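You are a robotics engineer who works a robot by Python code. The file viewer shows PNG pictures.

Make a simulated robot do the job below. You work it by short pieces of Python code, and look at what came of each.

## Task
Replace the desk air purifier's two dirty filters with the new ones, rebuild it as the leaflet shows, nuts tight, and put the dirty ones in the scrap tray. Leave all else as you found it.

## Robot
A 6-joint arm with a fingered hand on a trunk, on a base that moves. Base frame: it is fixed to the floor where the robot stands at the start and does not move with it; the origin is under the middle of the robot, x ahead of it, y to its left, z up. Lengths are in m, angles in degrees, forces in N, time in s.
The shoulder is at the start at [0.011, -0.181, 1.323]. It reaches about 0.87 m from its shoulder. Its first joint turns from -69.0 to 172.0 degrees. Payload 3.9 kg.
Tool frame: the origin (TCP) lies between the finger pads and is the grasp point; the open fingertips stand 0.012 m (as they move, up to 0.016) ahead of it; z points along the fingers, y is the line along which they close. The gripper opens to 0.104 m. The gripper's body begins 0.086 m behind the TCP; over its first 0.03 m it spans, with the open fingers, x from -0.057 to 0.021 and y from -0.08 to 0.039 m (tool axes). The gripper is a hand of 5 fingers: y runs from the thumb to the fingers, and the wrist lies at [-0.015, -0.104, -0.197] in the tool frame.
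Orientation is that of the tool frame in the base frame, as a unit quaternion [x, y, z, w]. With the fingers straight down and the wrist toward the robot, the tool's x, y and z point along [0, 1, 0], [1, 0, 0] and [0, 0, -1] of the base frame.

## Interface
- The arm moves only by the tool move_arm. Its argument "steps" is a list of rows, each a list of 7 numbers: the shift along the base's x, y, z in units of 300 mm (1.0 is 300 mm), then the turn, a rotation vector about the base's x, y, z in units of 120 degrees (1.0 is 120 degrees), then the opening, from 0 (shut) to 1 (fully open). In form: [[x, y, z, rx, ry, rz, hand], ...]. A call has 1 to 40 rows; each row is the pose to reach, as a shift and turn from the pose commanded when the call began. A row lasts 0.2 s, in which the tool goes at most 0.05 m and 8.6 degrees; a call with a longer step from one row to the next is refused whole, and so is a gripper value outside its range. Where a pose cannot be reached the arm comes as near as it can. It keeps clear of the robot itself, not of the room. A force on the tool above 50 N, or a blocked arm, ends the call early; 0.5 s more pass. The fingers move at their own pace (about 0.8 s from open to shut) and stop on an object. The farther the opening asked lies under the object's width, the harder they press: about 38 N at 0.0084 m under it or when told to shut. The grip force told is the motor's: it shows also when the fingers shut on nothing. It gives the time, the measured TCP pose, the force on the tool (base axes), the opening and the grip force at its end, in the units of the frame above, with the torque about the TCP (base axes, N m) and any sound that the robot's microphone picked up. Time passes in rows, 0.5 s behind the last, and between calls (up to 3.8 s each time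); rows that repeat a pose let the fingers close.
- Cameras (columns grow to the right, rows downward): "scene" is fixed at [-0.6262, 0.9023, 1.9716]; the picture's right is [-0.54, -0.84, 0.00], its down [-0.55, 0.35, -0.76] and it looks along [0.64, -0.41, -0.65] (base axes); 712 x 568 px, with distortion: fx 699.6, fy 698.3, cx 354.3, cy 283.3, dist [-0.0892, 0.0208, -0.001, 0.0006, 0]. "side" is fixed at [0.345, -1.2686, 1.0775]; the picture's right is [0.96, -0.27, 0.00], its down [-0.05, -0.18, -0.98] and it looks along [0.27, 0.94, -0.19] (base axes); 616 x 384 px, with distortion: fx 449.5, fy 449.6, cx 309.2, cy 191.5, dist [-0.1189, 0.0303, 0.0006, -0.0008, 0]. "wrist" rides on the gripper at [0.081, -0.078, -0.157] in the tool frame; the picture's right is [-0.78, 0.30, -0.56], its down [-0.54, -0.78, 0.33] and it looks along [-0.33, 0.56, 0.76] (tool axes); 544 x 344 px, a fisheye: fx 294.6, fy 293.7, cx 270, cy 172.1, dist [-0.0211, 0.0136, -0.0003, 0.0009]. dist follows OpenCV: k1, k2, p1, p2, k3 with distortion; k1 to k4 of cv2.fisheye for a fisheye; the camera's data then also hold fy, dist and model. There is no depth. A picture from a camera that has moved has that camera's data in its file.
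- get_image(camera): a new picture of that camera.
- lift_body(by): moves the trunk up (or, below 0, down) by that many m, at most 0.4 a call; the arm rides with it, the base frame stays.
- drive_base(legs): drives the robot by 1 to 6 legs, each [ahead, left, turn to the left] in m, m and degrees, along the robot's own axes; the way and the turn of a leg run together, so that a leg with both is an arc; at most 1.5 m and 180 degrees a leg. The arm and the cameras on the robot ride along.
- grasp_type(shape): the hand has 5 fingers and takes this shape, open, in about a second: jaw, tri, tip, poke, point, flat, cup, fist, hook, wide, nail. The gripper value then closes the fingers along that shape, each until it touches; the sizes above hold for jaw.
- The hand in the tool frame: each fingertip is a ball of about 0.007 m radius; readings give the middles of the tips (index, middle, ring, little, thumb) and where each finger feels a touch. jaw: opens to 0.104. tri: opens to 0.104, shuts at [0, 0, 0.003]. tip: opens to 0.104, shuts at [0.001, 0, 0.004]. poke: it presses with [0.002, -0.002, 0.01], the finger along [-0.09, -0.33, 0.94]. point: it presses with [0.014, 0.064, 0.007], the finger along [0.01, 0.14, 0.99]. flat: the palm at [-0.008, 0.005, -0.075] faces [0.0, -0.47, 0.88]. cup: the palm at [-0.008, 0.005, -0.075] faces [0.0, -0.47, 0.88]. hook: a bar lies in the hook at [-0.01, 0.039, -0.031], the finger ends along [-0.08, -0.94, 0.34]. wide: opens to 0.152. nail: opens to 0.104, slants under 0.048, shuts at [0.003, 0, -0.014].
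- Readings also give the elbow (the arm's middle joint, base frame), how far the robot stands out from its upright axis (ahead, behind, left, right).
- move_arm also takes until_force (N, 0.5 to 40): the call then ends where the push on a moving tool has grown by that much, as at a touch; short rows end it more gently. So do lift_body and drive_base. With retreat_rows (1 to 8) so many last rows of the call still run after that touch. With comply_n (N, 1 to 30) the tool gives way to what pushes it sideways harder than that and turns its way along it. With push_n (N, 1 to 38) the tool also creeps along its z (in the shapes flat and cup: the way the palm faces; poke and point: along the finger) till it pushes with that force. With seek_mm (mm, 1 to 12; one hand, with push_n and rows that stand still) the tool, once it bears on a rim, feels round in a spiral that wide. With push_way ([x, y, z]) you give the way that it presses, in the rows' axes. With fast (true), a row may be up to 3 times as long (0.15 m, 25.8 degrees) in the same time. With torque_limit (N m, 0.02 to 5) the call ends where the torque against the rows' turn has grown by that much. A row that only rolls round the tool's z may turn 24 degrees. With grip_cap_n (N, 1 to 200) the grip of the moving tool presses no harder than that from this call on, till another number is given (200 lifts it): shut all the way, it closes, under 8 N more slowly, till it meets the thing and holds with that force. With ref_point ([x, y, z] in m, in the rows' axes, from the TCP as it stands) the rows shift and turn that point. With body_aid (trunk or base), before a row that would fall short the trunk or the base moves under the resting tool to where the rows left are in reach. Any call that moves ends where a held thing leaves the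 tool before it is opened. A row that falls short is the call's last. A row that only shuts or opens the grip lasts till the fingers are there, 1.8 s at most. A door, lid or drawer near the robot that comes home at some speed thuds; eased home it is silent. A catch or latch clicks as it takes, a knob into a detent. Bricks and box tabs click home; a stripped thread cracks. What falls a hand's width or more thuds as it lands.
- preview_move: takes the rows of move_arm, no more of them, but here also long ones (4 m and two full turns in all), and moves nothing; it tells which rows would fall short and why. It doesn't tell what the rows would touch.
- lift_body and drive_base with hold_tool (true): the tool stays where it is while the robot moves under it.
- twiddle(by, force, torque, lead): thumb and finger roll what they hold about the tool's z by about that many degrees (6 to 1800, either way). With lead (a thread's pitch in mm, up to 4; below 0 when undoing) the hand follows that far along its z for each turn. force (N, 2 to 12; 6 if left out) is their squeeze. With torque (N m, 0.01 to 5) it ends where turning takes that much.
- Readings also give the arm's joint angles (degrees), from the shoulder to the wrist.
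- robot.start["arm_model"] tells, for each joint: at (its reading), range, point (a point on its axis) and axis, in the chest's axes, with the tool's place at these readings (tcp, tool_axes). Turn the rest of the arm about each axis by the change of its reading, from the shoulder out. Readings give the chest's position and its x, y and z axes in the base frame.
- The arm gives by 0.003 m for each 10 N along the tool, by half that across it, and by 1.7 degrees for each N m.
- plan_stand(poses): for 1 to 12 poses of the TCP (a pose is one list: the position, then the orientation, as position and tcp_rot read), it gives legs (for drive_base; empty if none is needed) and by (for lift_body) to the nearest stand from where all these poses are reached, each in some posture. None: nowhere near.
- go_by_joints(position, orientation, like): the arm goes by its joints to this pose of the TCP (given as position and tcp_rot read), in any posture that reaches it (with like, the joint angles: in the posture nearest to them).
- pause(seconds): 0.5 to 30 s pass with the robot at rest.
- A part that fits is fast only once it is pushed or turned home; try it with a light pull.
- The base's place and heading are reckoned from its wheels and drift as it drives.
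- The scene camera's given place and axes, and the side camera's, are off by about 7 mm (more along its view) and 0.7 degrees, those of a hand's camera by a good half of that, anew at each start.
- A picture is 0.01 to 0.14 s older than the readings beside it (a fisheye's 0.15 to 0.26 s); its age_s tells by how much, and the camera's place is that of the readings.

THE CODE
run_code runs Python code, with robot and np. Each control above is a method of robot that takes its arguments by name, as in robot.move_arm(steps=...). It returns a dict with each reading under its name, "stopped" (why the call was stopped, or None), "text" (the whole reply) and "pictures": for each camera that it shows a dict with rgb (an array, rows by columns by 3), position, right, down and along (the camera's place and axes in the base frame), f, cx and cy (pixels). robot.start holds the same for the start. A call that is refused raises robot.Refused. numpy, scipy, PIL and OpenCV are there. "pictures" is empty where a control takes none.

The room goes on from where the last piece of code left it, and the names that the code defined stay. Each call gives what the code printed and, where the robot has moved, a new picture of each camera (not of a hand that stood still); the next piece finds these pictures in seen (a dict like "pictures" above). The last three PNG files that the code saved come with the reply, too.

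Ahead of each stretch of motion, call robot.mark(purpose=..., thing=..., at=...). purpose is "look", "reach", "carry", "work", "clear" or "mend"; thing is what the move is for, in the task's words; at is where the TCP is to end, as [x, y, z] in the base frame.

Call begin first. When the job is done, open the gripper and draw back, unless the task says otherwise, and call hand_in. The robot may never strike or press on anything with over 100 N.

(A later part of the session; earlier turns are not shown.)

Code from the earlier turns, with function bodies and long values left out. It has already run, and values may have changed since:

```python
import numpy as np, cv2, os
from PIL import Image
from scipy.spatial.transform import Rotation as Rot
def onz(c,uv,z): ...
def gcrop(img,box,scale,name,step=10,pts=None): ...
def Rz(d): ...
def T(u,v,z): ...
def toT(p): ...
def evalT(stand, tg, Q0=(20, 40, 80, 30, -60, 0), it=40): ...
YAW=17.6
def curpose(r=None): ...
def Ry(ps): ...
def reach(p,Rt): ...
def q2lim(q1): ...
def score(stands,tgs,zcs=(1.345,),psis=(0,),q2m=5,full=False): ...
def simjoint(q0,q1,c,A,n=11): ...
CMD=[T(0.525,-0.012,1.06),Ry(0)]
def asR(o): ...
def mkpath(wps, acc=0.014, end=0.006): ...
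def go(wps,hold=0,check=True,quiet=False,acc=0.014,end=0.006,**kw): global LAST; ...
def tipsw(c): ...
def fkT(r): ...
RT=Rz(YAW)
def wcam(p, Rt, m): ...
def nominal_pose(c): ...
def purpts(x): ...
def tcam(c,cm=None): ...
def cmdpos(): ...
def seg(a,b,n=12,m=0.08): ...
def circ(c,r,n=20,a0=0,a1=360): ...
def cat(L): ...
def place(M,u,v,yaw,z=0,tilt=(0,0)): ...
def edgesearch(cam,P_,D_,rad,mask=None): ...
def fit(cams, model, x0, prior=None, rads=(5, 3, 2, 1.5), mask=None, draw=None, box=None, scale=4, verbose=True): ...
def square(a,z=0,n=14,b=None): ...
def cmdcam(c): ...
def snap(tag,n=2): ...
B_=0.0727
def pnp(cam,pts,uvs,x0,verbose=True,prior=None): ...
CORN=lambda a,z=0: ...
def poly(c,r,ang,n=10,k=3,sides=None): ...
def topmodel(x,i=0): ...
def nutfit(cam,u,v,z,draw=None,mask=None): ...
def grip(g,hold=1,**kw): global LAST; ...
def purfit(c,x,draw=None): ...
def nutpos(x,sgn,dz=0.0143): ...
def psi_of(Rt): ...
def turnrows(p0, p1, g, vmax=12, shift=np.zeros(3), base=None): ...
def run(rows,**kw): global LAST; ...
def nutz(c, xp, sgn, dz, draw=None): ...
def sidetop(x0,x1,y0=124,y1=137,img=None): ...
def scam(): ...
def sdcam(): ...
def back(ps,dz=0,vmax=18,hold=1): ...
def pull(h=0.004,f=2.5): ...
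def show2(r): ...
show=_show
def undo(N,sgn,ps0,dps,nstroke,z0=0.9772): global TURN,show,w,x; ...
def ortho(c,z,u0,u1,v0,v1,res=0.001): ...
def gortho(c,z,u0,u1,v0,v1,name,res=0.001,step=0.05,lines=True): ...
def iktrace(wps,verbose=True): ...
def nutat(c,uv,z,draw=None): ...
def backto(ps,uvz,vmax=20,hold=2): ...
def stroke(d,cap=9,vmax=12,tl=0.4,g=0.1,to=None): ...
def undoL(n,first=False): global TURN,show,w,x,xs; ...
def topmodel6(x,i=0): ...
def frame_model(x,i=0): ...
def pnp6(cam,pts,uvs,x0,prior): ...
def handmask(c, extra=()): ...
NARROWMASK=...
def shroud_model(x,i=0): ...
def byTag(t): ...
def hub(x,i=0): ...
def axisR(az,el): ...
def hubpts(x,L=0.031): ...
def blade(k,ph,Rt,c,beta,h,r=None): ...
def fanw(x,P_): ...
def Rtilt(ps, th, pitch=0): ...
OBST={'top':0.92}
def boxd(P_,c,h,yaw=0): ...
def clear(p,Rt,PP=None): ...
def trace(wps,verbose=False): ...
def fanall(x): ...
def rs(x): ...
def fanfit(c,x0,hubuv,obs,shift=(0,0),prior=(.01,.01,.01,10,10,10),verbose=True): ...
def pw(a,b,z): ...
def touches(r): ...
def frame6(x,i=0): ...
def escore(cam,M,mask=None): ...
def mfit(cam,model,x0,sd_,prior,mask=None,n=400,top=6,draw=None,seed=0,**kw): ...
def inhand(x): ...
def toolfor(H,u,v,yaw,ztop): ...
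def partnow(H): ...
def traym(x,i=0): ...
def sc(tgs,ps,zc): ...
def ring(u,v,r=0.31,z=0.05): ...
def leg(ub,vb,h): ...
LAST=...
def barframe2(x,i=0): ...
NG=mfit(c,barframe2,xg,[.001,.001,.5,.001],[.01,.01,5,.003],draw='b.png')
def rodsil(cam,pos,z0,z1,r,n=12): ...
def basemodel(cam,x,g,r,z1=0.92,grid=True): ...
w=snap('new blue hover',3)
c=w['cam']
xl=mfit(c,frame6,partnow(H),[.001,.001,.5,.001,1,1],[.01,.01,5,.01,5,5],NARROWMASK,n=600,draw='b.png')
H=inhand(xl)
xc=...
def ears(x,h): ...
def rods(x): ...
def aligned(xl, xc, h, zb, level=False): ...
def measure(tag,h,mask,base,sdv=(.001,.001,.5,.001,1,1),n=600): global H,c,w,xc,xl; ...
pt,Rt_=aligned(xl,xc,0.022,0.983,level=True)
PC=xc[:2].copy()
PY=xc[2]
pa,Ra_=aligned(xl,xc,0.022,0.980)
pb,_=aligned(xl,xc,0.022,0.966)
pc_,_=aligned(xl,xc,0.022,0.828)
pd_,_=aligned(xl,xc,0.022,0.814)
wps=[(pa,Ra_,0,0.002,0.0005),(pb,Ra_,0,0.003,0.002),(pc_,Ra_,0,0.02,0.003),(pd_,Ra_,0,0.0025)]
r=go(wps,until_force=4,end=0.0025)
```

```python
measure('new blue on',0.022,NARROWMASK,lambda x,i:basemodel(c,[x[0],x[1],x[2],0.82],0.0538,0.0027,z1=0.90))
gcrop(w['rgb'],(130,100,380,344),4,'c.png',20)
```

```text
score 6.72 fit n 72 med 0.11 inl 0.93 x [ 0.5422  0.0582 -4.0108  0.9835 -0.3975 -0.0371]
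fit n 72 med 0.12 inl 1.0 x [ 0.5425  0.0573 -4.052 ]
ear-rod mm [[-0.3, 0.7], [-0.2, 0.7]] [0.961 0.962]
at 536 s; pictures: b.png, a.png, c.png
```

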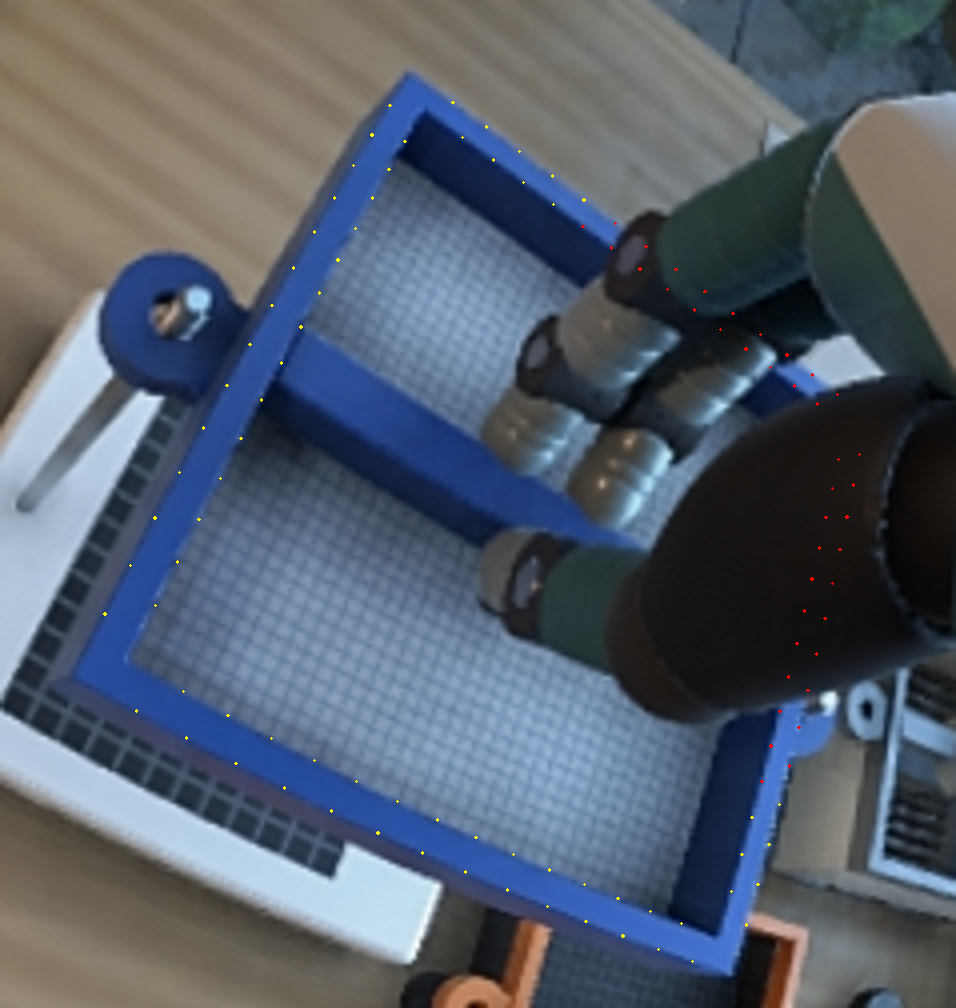

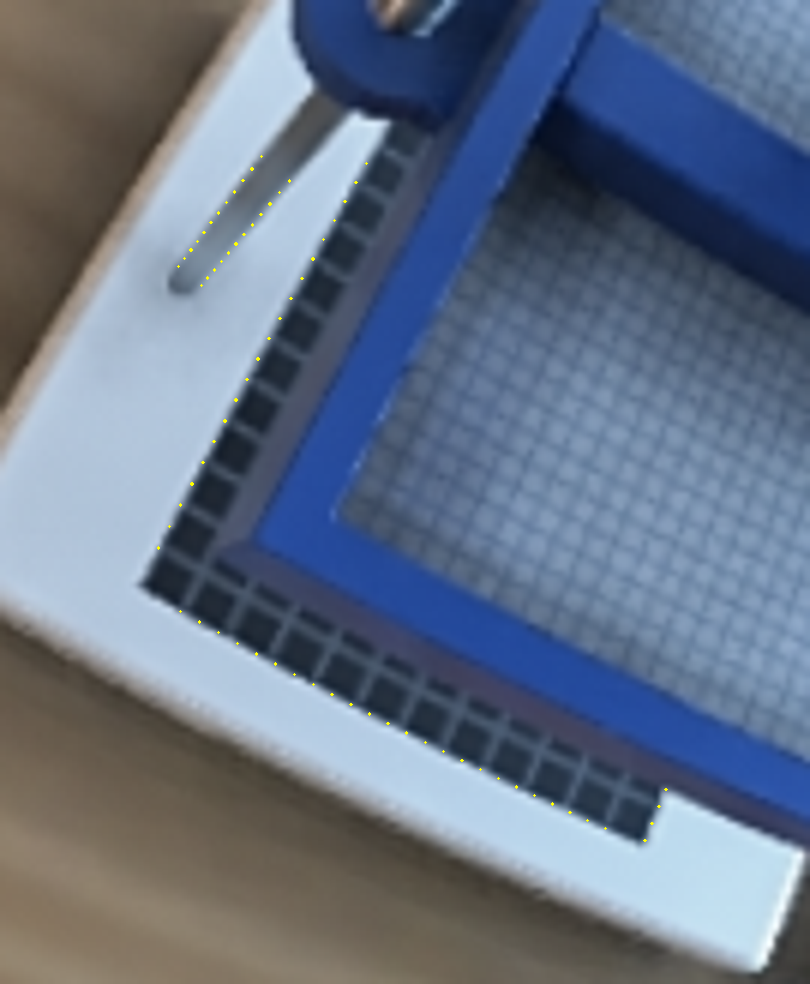

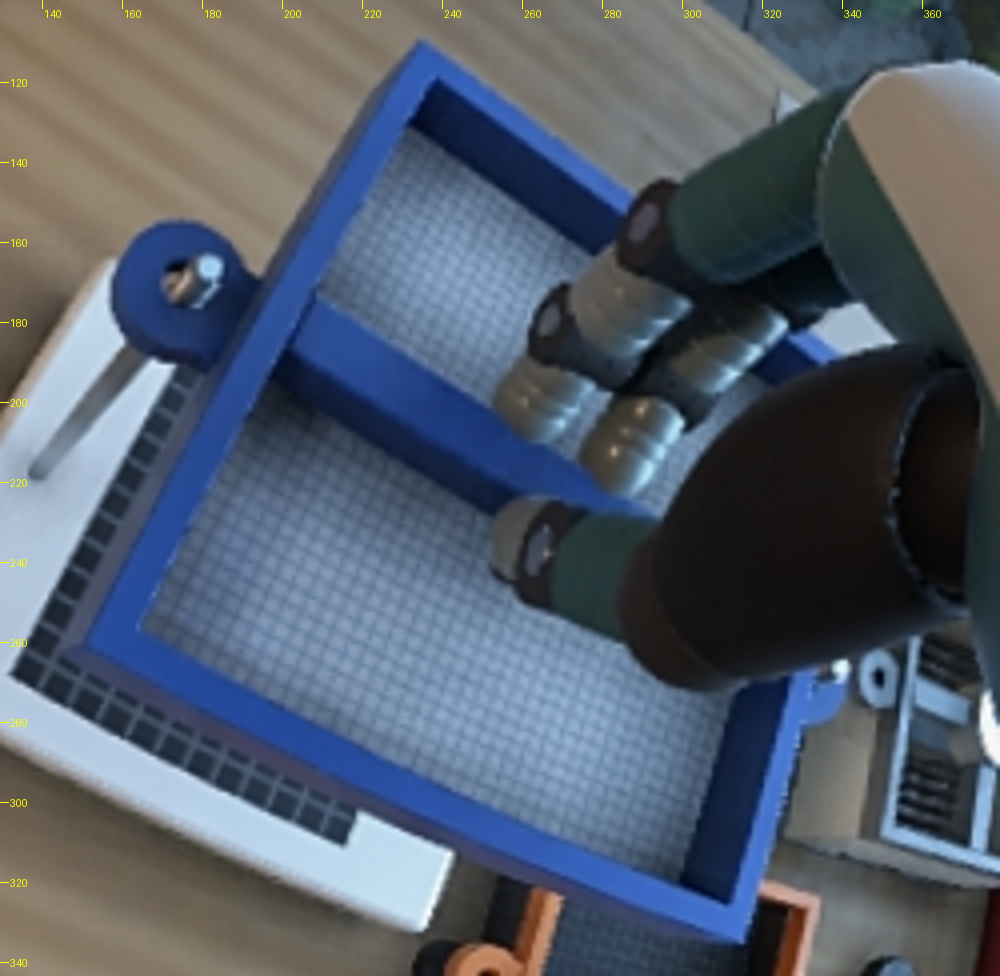

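```python
pc_,Ra_=aligned(xl,xc,0.022,0.827); pd_,_=aligned(xl,xc,0.022,0.814)
r=go([(pc_,Ra_,0,0.02,0.003),(pd_,Ra_,0,0.0025)],until_force=5,end=0.0025)
print(touches(r),partnow(H))
w=snap('new blue seated'); xl=mfit(w['cam'],frame6,partnow(H),[.001,.001,.5,.001,.5,.5],[.01,.01,5,.01,5,5],NARROWMASK,n=400,draw='b.png')
```

```text
TCP(table) [0.5435 0.0607 0.8409] rot [ 0.15 -0.6  -2.65] {'t': 542.8, 'stopped': "stopped in row 12: the force on the tool changed by as much as was asked; the commanded pose now lies on the row's line, as far along as the tool got", 'contact_force': [-0.1, -1.0, -0.5], 'wrist_torque': [0.0, 0.03, 0.02], 'gripper_width': 0.0066, 'gripper_force': 13.8, 'joint angles': [9.0, 28.3, 0.0, 95.6, 13.0, -68.3, 25.8]}
    ['touch: [[0.0094, 0.0058, 0.0042], [-0.0075, 0.0051, 0.0033], -, -, [0.0001, -0.0063, 0.0026]]', "joints allow a turn about the tool's z of: [140.0, -110.0]", "stopped in row 12: the force on the tool changed by as much as was asked; the commanded pose now lies on the row's line, as far along as the tool got"]
    cmd [0.5431 0.061  0.8403] rows 12
[('I', [0.5494, 0.0701, 0.8363], 'ball z 0.8367'), ('M', [0.5479, 0.0533, 0.8371], 'ball z 0.8363'), ('T', [0.5369, 0.0614, 0.8376], 'ball z 0.8378')] [ 0.5425  0.0577 -4.052   0.8425 -0.3975 -0.0371]
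score 6.76 fit n 71 med 0.14 inl 0.99 x [ 0.5424  0.0582 -3.899   0.8424  0.1801 -0.0076]
at 543 s; pictures: scene, wrist, side, b.png
```

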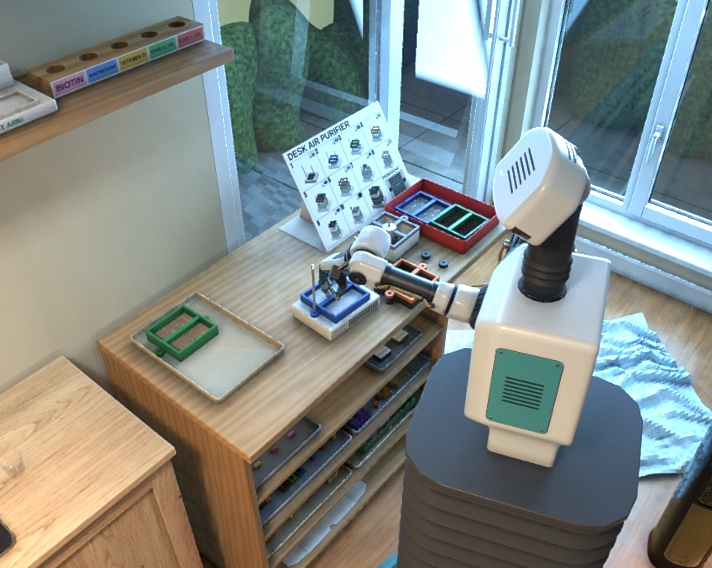

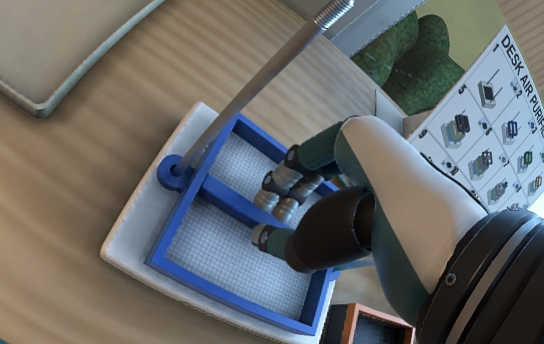

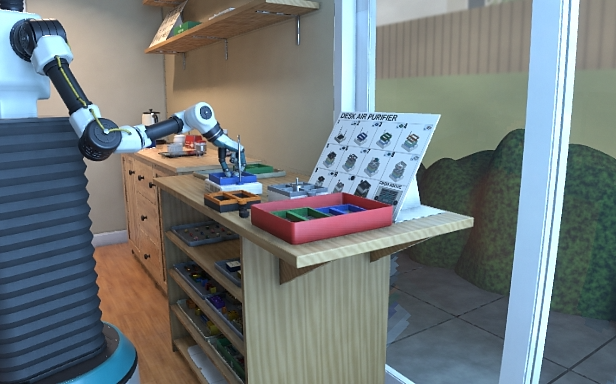

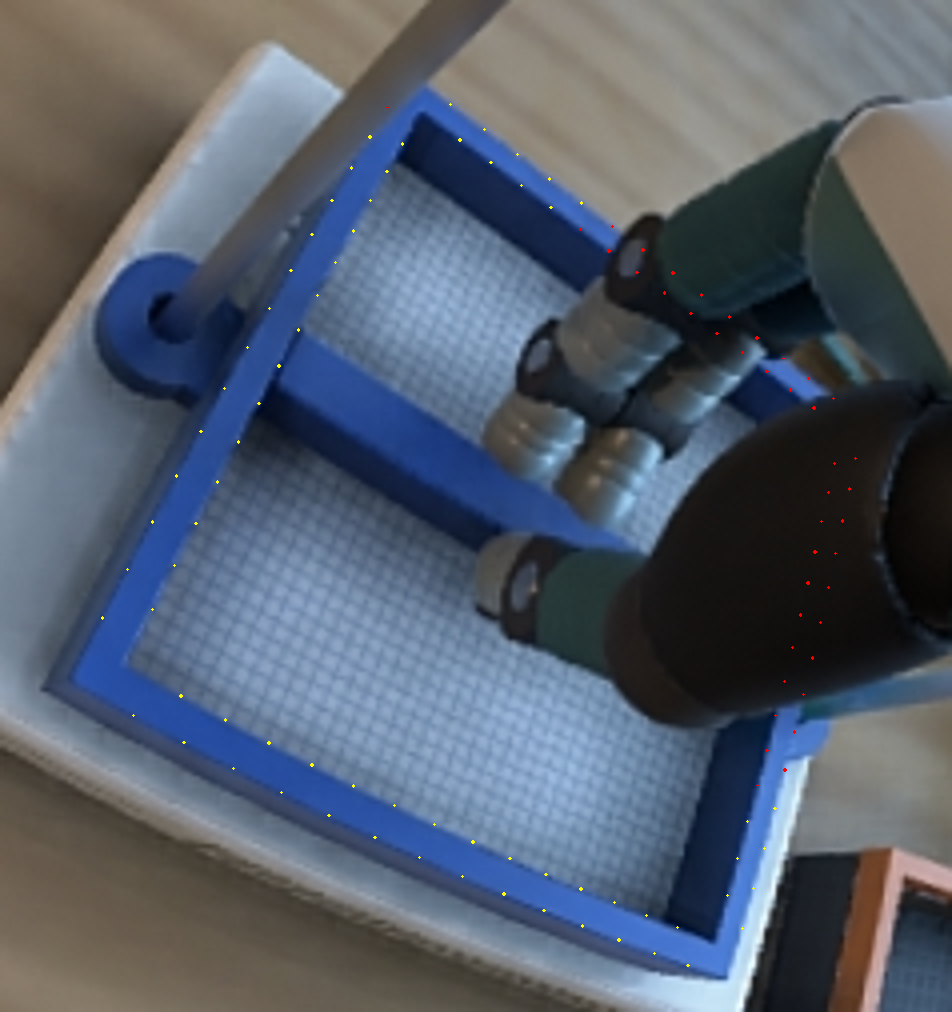

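```python
p0=toT(CMD[0]); Rn=CMD[1].copy()
robot.mark(purpose='clear',thing='new blue filter',at=list(T(p0[0],p0[1],1.0)))
r=grip(0.3,1)
D=0.115; hh=np.radians(19.1); pre=(NG[0]-D*np.cos(hh),NG[1]+0.003-D*np.sin(hh),0.865)
OBST['top']=0.843
wps=[((p0[0],p0[1],1.003),Rn,0.3,0.04,0.025),((0.585,0.19,1.003),-1,0.3,0.045,0.04),((pre[0]-0.01,pre[1]-0.02,0.92),0.8,0.3,0.045,0.03),(pre,0.8,0.3,0.03)]
tr=trace(wps,True)
Q,e,s_,m,cl,W=evalT([-0.0623+D*np.cos(hh),0.3012+D*np.sin(hh),19.1,1.266],[[NG[0],NG[1]+0.003,0.813,0.8],[NG[0],NG[1],0.9,0.8]]); print(Q.round(),e,s_,cl)
```

```text
TCP(table) [0.5423 0.0613 0.8403] rot [ 0.15 -0.6  -2.65] {'t': 544.3, 'stopped': None, 'contact_force': [0.6, -0.7, 0.0], 'wrist_torque': [-0.06, -0.04, 0.02], 'gripper_width': 0.03, 'gripper_force': 0.1, 'joint angles': [9.0, 28.3, 0.0, 95.5, 13.0, -68.1, 25.7]}
    ['mean force: [-0.13, -0.37, 0.34]', "joints allow a turn about the tool's z of: [140.0, -110.0]"]
   tips [[0.0087, 0.0232, 0.0038], [-0.0093, 0.0225, 0.004], [-0.0252, -0.0067, -0.0563], [-0.036, -0.0087, -0.0617], [-0.0002, -0.0228, 0.0035]]
[0.543 0.061 0.855] [  9.  30.  97.  15. -70.  26.] 0.106 rodR 0.013
[0.543 0.061 0.884] [ 10.  32. 100.  16. -74.  27.] 0.098 rodR 0.013
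[0.543 0.061 0.923] [ 12.  35. 105.  19. -79.  29.] 0.086 rodR 0.015
[0.543 0.061 0.962] [ 15.  38. 108.  22. -85.  30.] 0.075 rodR 0.028
[0.546 0.07  0.999] [ 20.  37. 110.  23. -92.  29.] 0.071 rodR 0.063
[0.56  0.112 1.003] [ 27.  25. 106.  13. -96.  23.] 0.088 rodL 0.071
[0.573 0.154 1.003] [ 33.  16. 100.   4. -96.  18.] 0.103 rodL 0.064
[0.589 0.195 0.995] [ 36.   9.  94.  -3. -94.  16.] 0.117 rodL 0.068
[0.606 0.231 0.975] [ 39.   4.  86.  -8. -88.  16.] 0.126 rodL 0.083
[0.624 0.265 0.952] [ 41.  -0.  76. -11. -81.  17.] 0.122 rodL 0.104
[0.641 0.298 0.929] [ 45.  -3.  65. -15. -74.  20.] 0.107 rodL 0.131
[0.652 0.319 0.901] [ 47.  -4.  55. -17. -66.  22.] 0.091 rodL 0.14
[0.657 0.328 0.877] [ 48.  -5.  48. -18. -61.  25.] 0.078 table 0.121
[0.659 0.332 0.865] [ 49.  -5.  44. -19. -58.  26.] 0.071 table 0.109
ik: rows 14 err 0.0000 s 0.071 dq 11 q2 -5..38 {'rodL': 0.041, 'rodR': 0.013, 'pur': 0.04, 'table': 0.099, 'R3': 0.189, 'tray': 0.341, 'leaf': 1.0}
[[ 53.  -4.  22. -22. -42.  33.]
 [ 50.  -5.  47. -17. -62.  24.]] [0. 0.] [0.0288 0.0754] [0.2014 0.2169]
at 544 s; pictures: scene, wrist, side
```

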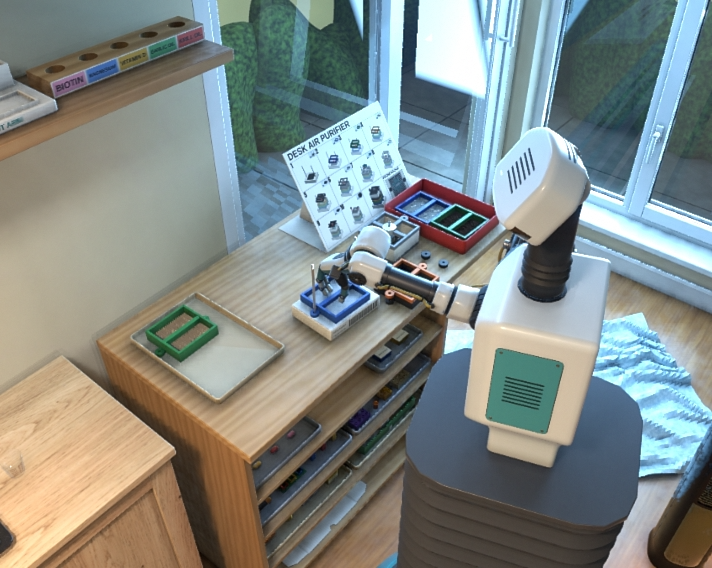

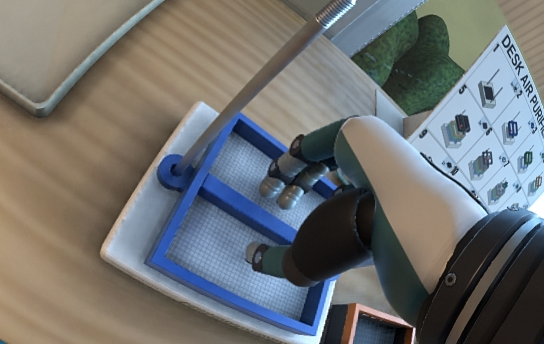

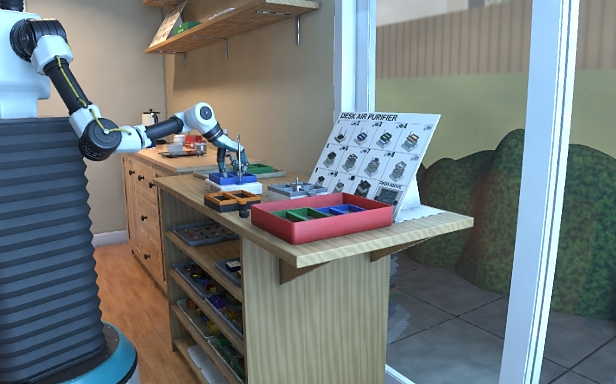

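```python
D=0.135; pre=(NG[0]-D*np.cos(hh),NG[1]+0.003-D*np.sin(hh),0.858)
Q,e,s_,m,cl,W=evalT([-0.0623+D*np.cos(hh),0.3012+D*np.sin(hh),19.1,1.266],[[NG[0],NG[1]+0.003,0.813,0.8]]); print(Q.round(),e,s_,cl)
wps=[((p0[0],p0[1],1.003),Rn,0.3,0.04,0.025),((0.58,0.19,1.003),-1,0.3,0.045,0.04),((pre[0]-0.008,pre[1]-0.02,0.92),0.6,0.3,0.045,0.03),(pre,0.6,0.3,0.03)]
tr=trace(wps)
robot.mark(purpose='reach',thing='new green filter',at=list(T(NG[0],NG[1]+0.003,0.813)))
r=go(wps,end=0.008)
def drive(legs,**kw):
    global LAST
    h0=LAST['robot x, y, heading'][2]; R_=CMD[1].copy()
    r=robot.drive_base(legs=legs,**kw); LAST=r
    CMD[1]=Rot.from_matrix(np.array([Rz(r['robot x, y, heading'][2]-h0)@R_]*2+[curpose()[1]])).mean().as_matrix(); CMD[0]=cmdpos(); show(r)
    print('stand',toT(np.r_[r['robot x, y, heading'][:2],0]),r['robot x, y, heading'][2]-YAW,'cmd',toT(CMD[0]),psi_of(CMD[1])); return r
if r and r['stopped'] is None:
    r=drive([[D,0,0]])
    w=snap('above new green'); c=w['cam']
    NG=mfit(c,barframe2,NG,[.003,.003,.7,.001],[.01,.01,5,.005],NARROWMASK,n=1200,draw='b.png')
```

```text
[[ 45.  -5.  39. -20. -50.  29.]] [0.] [0.061] [0.1954]
ik: rows 14 err 0.0000 s 0.071 dq 11 q2 -5..38 {'rodL': 0.041, 'rodR': 0.013, 'pur': 0.04, 'table': 0.099, 'R3': 0.189, 'tray': 0.341, 'leaf': 1.0}
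TCP(table) [0.6409 0.3273 0.8573] rot [0.25 0.04 0.79] {'t': 547.8, 'stopped': None, 'contact_force': [-0.3, 0.2, 0.2], 'wrist_torque': [0.02, -0.01, 0.01], 'gripper_width': 0.0298, 'gripper_force': 0.1, 'joint angles': [43.4, -5.9, 0.0, 53.3, -19.0, -61.4, 24.9]}
    ["joints allow a turn about the tool's z of: [40.0, -60.0]"]
    cmd [0.6402 0.3257 0.858 ] rows 14
TCP(table) [0.7676 0.3653 0.858 ] rot [0.   0.   0.38] {'t': 550.2, 'stopped': None, 'contact_force': [-0.4, -0.2, -0.3], 'wrist_torque': [-0.01, 0.02, 0.0], 'gripper_width': 0.0298, 'gripper_force': 0.1, 'joint angles': [43.3, -5.8, 0.0, 53.5, -19.0, -61.4, 24.9]}
stand [0.0671 0.3488 0.    ] 18.699999999999996 cmd [0.7682 0.366  0.8579] 0.2596497103164892
score 5.6 fit n 74 med 0.14 inl 0.93 x [0.7646 0.367  0.8358 0.8172]
at 550 s; pictures: scene, wrist, side, b.png
```

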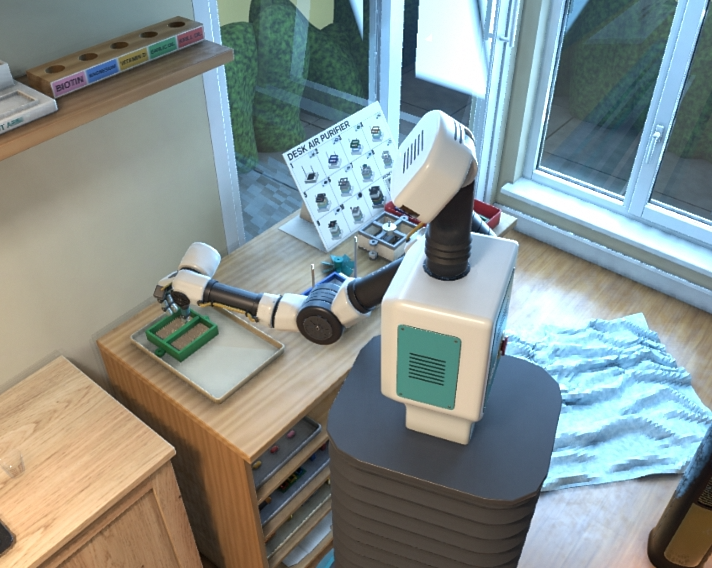

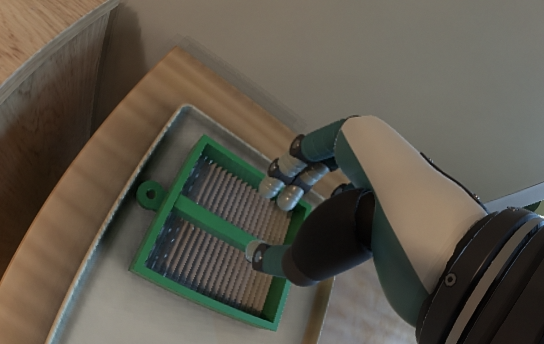

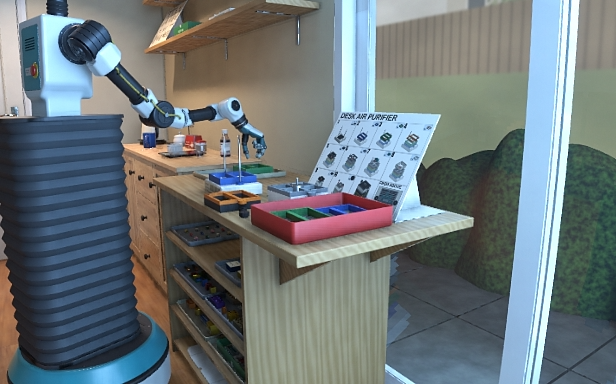

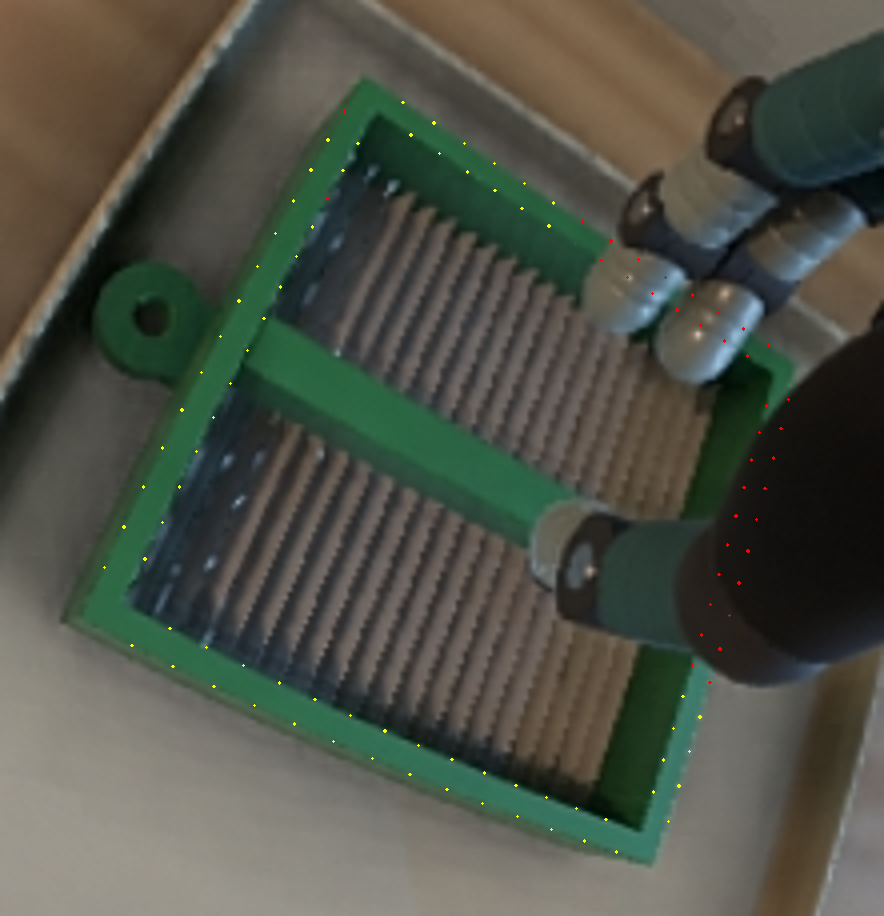

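```python
tg=(NG[0]+0.0002,NG[1]+0.003,0.8135); Rb=Ry(NG[2]-0.1)
r=go([((tg[0],tg[1],0.83),Rb,0.28,0.015,0.005),(tg,Rb,0.28,0.012)],hold=0,end=0.004,until_force=3)
if r and r['stopped'] is None:
    r=grip(0.0,2,grip_cap_n=14); print(touches(r))
    w=snap('new green gripped')
    xl=mfit(w['cam'],frame6,[*NG,0,0],[.001,.001,.5,.001,.5,.5],[.01,.01,5,.01,5,5],NARROWMASK,n=500,draw='b.png')
    H=inhand(xl); print('rel',xl[[0,1,3]]-toT(CMD[0]))
```

```text
TCP(table) [0.7642 0.3702 0.8128] rot [0.12 0.23 0.95] {'t': 552.4, 'stopped': None, 'contact_force': [0.1, -0.2, -0.2], 'wrist_torque': [0.03, -0.02, 0.01], 'gripper_width': 0.0283, 'gripper_force': 0.0, 'joint angles': [42.8, -5.8, 0.0, 45.6, -20.3, -53.5, 27.5]}
    ["joints allow a turn about the tool's z of: [40.0, -60.0]"]
    cmd [0.7648 0.37   0.8135] rows 4
TCP(table) [0.7646 0.3704 0.8123] rot [0.12 0.23 0.95] {'t': 554.3, 'stopped': None, 'contact_force': [-0.6, 0.6, 0.2], 'wrist_torque': [0.02, 0.0, 0.01], 'gripper_width': 0.0082, 'gripper_force': 14.1, 'joint angles': [42.9, -5.8, 0.0, 45.4, -20.4, -53.3, 27.6]}
    ['mean force: [-0.07, -0.06, 0.09]', 'touch: [[0.0087, 0.0055, 0.004], [-0.0082, 0.0062, 0.0024], -, -, [0.001, -0.0061, 0.0035]]', "joints allow a turn about the tool's z of: [40.0, -60.0]"]
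   tips [[0.0088, 0.0105, 0.0039], [-0.0086, 0.0108, 0.0031], [-0.0255, -0.0062, -0.0621], [-0.0365, -0.0067, -0.0678], [0.0012, -0.0114, 0.0027]]
[('I', [0.7702, 0.3787, 0.8095], 'ball z 0.8096'), ('M', [0.7711, 0.3618, 0.8111], 'ball z 0.8104'), ('T', [0.7587, 0.3709, 0.81], 'ball z 0.8108')]
score 5.48 fit n 73 med 0.22 inl 0.95 x [ 0.7644  0.3678  0.185   0.8171 -0.0467 -0.0152]
rel [-0.0004 -0.0022  0.0036]
at 554 s; pictures: scene, wrist, side, b.png
```

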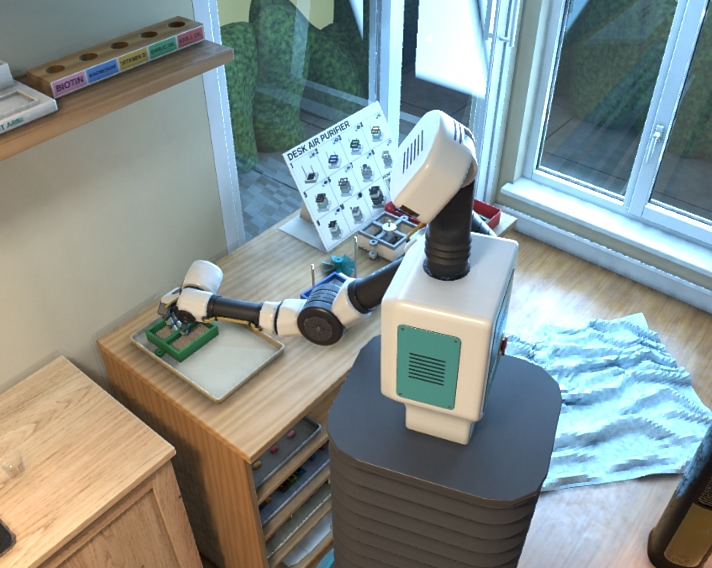

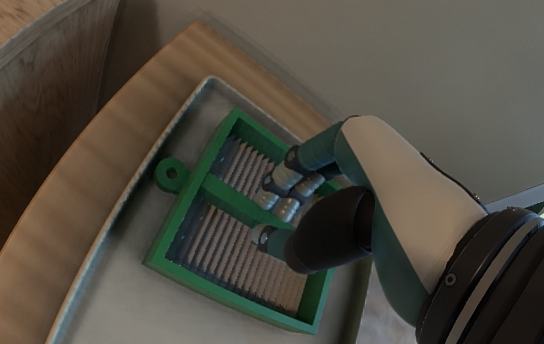

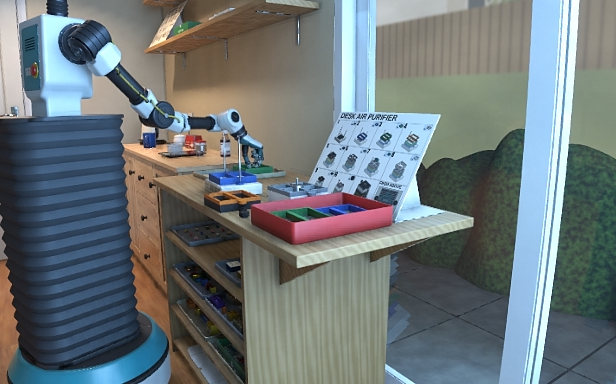

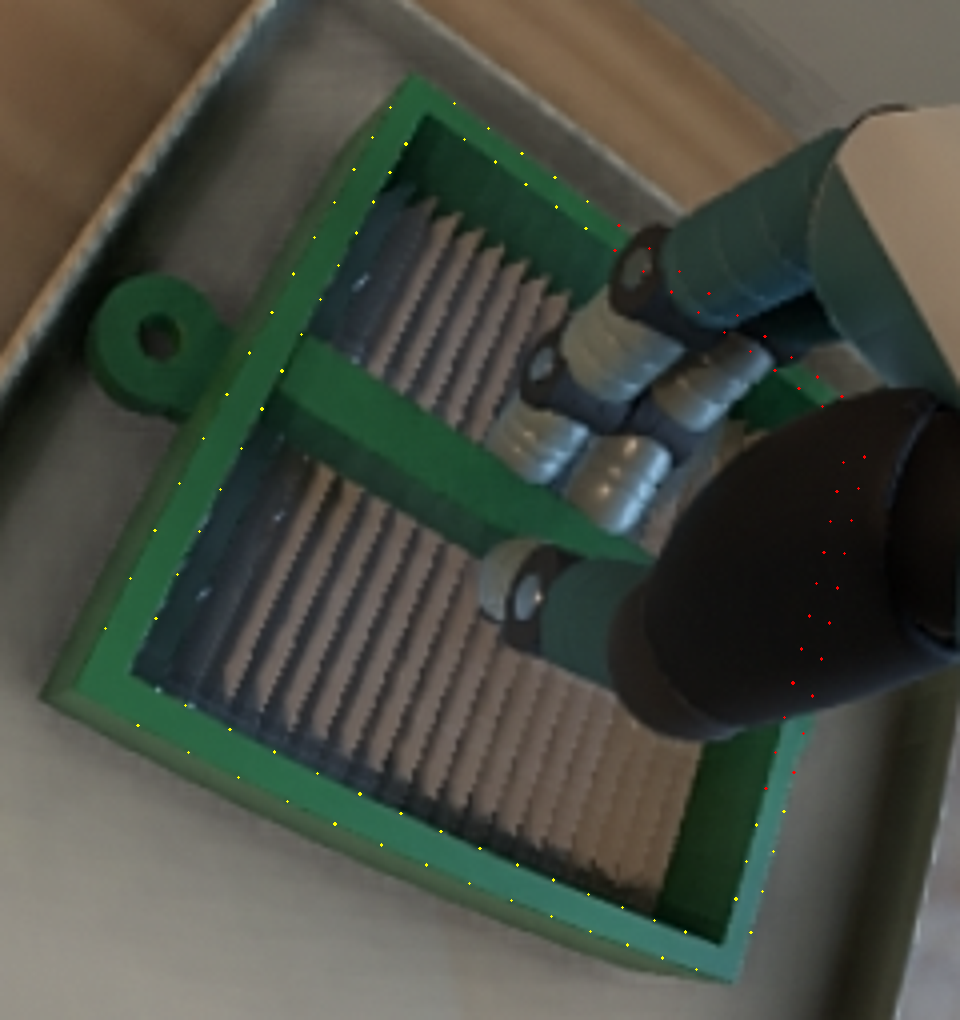

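```python
robot.mark(purpose='carry',thing='new green filter',at=list(T(0.54,0.06,0.869)))
r=robot.lift_body(by=0.056); LAST=r; CMD[0]=cmdpos(); show(r); print(toT(CMD[0]),r['chest position'],touches(r))
wps=[((0.74,0.345,0.95),-5,0,0.04,0.04),((0.68,0.268,1.035),-16.5,0,0.04)]
tr=trace(wps)
if r['stopped'] is None:
    r=go(wps,end=0.008)
    if r and r['stopped'] is None:
        L=leg(-0.0767,0.005,31.6); print(L)
        r=drive([L]); print(touches(r),r['chest position'])
        w=snap('after drive S0',3); c=w['cam']
        Image.fromarray(w['rgb']).resize((1088,688),Image.BICUBIC).save('w.png')
```

```text
TCP(table) [0.7645 0.3698 0.8691] rot [0.12 0.23 0.95] {'t': 555.6, 'stopped': None, 'contact_force': [0.2, -0.4, -1.0], 'wrist_torque': [0.03, 0.03, 0.0], 'gripper_width': 0.0086, 'gripper_force': 14.1, 'joint angles': [43.3, -5.7, 0.0, 42.3, -20.6, -51.9, 28.3]}
    ['touch: [[0.0089, 0.0059, 0.004], [-0.0076, 0.0055, 0.0027], -, -, [0.0012, -0.0065, 0.0028]]']
[0.7648 0.3701 0.8694] [-0.0613, 0.3333, 1.3228] [('I', [0.7706, 0.3791, 0.8654], 'ball z 0.8655'), ('M', [0.7704, 0.3626, 0.8667], 'ball z 0.8663'), ('T', [0.7583, 0.3712, 0.8666], 'ball z 0.8667')]
ik: rows 8 err 0.0000 s 0.076 dq 9 q2 -6..-2 {'rodL': 0.166, 'rodR': 0.275, 'pur': 0.248, 'table': 0.126, 'R3': 0.453, 'tray': 0.589, 'leaf': 1.0}
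TCP(table) [0.6823 0.2683 1.0343] rot [  0.3   -0.21 -16.47] {'t': 557.7, 'stopped': None, 'contact_force': [-0.1, -0.3, -1.4], 'wrist_torque': [-0.02, -0.02, 0.04], 'gripper_width': 0.0086, 'gripper_force': 14.3, 'joint angles': [32.5, -2.9, 0.0, 94.2, -23.3, -94.3, 27.6]}
    ['touch: [[0.0093, 0.0061, 0.0034], [-0.0072, 0.0058, 0.0031], -, -, [0.0013, -0.0065, 0.0038]]', "joints allow a turn about the tool's z of: [70.0, -120.0]"]
    cmd [0.68  0.268 1.035] rows 8
[-0.2768947489215498, -0.2506455882945967, 12.900000000000006]
TCP(table) [0.5415 0.07   1.0348] rot [ 0.16 -0.02 -3.38] {'t': 561.3, 'stopped': None, 'contact_force': [-0.1, -0.3, -0.6], 'wrist_torque': [-0.02, -0.04, 0.01], 'gripper_width': 0.0086, 'gripper_force': 14.2, 'joint angles': [32.5, -2.8, 0.0, 94.4, -23.2, -94.4, 27.5]}
    ['touch: [[0.0091, 0.0054, 0.0044], [-0.008, 0.0064, 0.0037], -, -, [0.0007, -0.0063, 0.0021]]']
stand [-0.0767  0.0082  0.    ] 31.9 cmd [0.541  0.0702 1.0351] -3.326708267875395
[('I', [0.547, 0.079, 1.0307], 'ball z 1.0312'), ('M', [0.547, 0.0619, 1.0314], 'ball z 1.0320'), ('T', [0.5348, 0.0713, 1.033], 'ball z 1.0324')] [-0.0912, -0.038, 1.3224]
at 561 s; pictures: scene, wrist, side, w.png
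```

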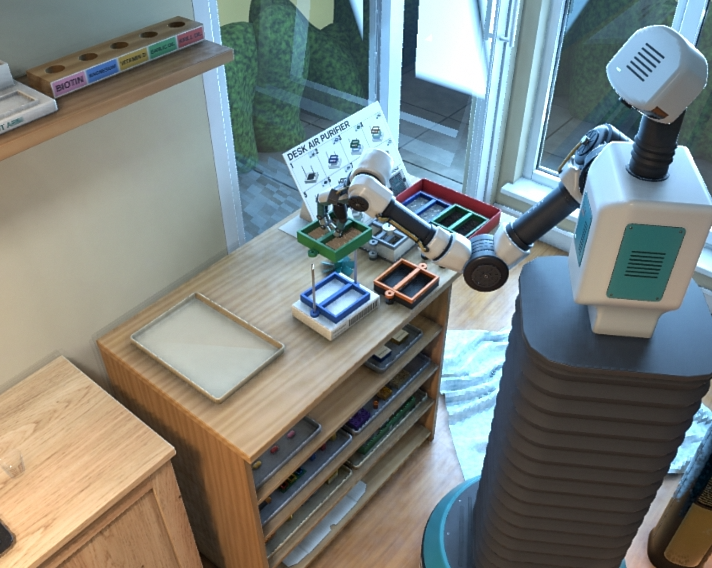

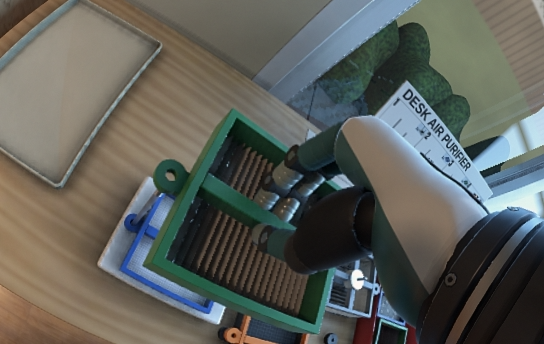

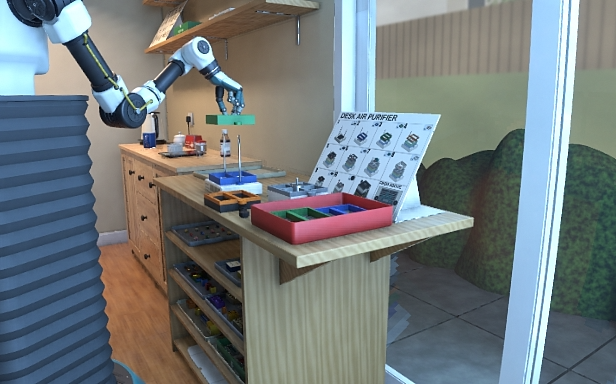

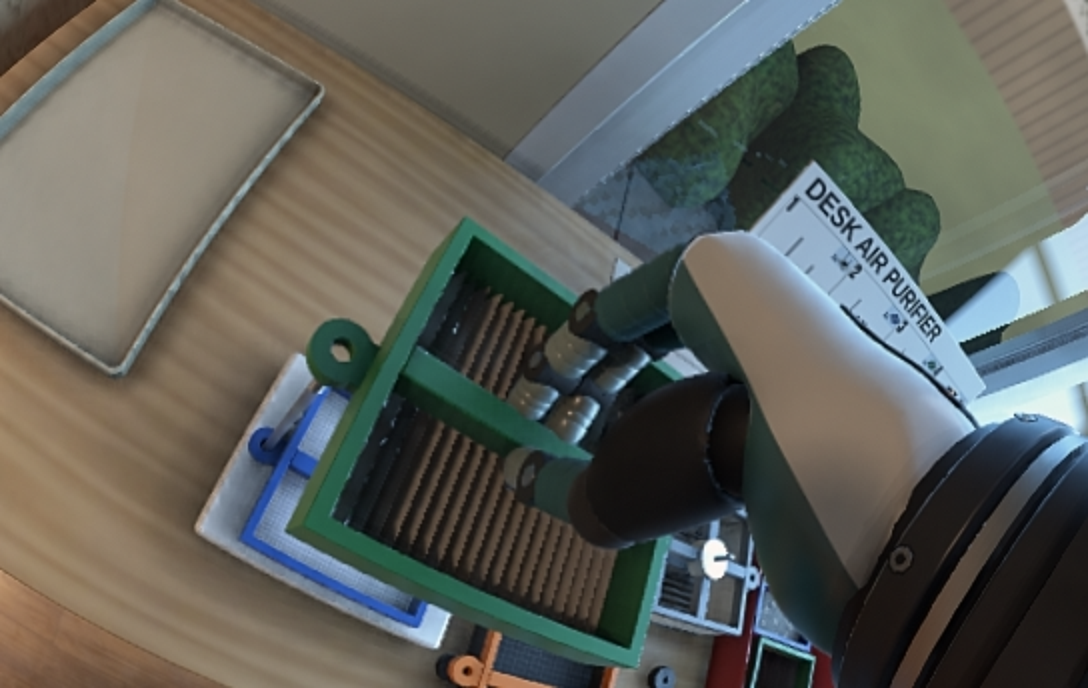

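```python
def outline(x,p):
    bl,bn,br=p
    return place(cat([seg((-0.066,bl,0),(0.045,bl,0),20),seg((-bn,0.088,0),(-bn,-0.088,0),30),seg((-0.068,-br,0),(-0.04,-br,0),6)]),x[0],x[1],x[2],0.817)
OP=[]
for tag,xx in (('blue lifted',(0.5449,0.0656,-3.5528)),('new blue hover',(0.5427,0.0578,-4.2095)),('new blue hover2',(0.5426,0.0579,-4.0487)),('new blue on',(0.5425,0.0573,-4.052))):
    cc=byTag(tag)['cam']; print(toT(onz(cc,np.array([(112,275),(118,222)]),0.817)).round(4).tolist()) if tag=='blue lifted' else 0
    OP.append(fit(cc,lambda p,i:outline(xx,p),[0.09,0.0725,0.09],prior=[.01,.01,.01],rads=(4,3,2,1.2),draw='a.png' if tag=='blue lifted' else None,scale=5))
```

```text
[[0.4784, 0.1359, 0.817], [0.5387, 0.1542, 0.817]]
fit n 56 med 0.06 inl 0.98 x [0.0901 0.0702 0.0905]
fit n 56 med 0.11 inl 0.95 x [0.09   0.0704 0.0894]
fit n 56 med 0.13 inl 0.96 x [0.0899 0.0704 0.0897]
fit n 56 med 0.13 inl 0.91 x [0.0899 0.0702 0.0896]
at 561 s; pictures: a.png
```

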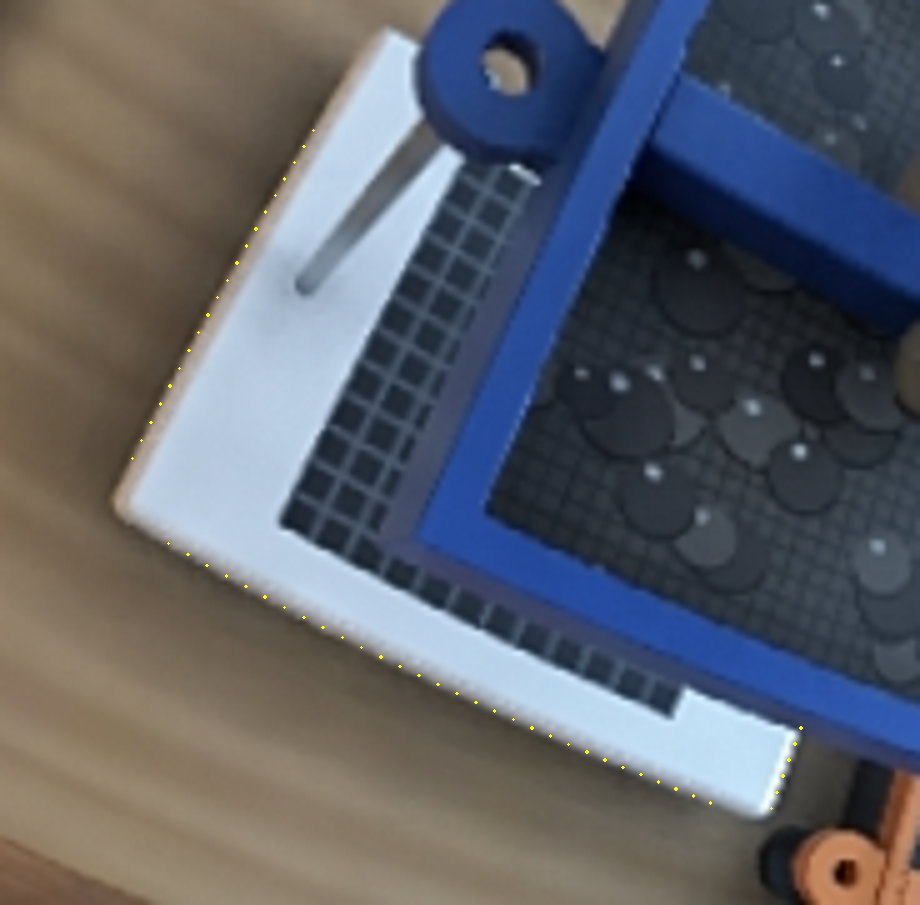

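```python
OPm=(0.0900,0.0703,0.0897)
x0=pnp(c,[(-0.0695,0.089,0),(-0.0695,-0.089,0),(0.0695,0.089,0)],[(97.5,264.5),(220,323),(149.5,176.5)],[0.54,0.06,-4,0.817],prior=[.1,.1,20,.0001])
xc=x0[:3]
measure('new green hover',0.030,NARROWMASK,lambda x,i:outline(x,OPm),sdv=(.0015,.0015,1,.001,1,1.5),n=1200)
```

```text
pnp [ 0.5433  0.0645 -3.6585  0.817 ] res 1.35
score 6.52 fit n 73 med 0.13 inl 0.97 x [ 0.5407  0.0679 -3.5143  1.0388 -0.2565  1.1514]
fit n 56 med 0.1 inl 1.0 x [ 0.5419  0.0669 -3.6817]
ear-rod mm [[-2.0, 0.9], [-1.5, 0.9]] [1.0085 1.0091]
at 561 s; pictures: b.png, a.png
```

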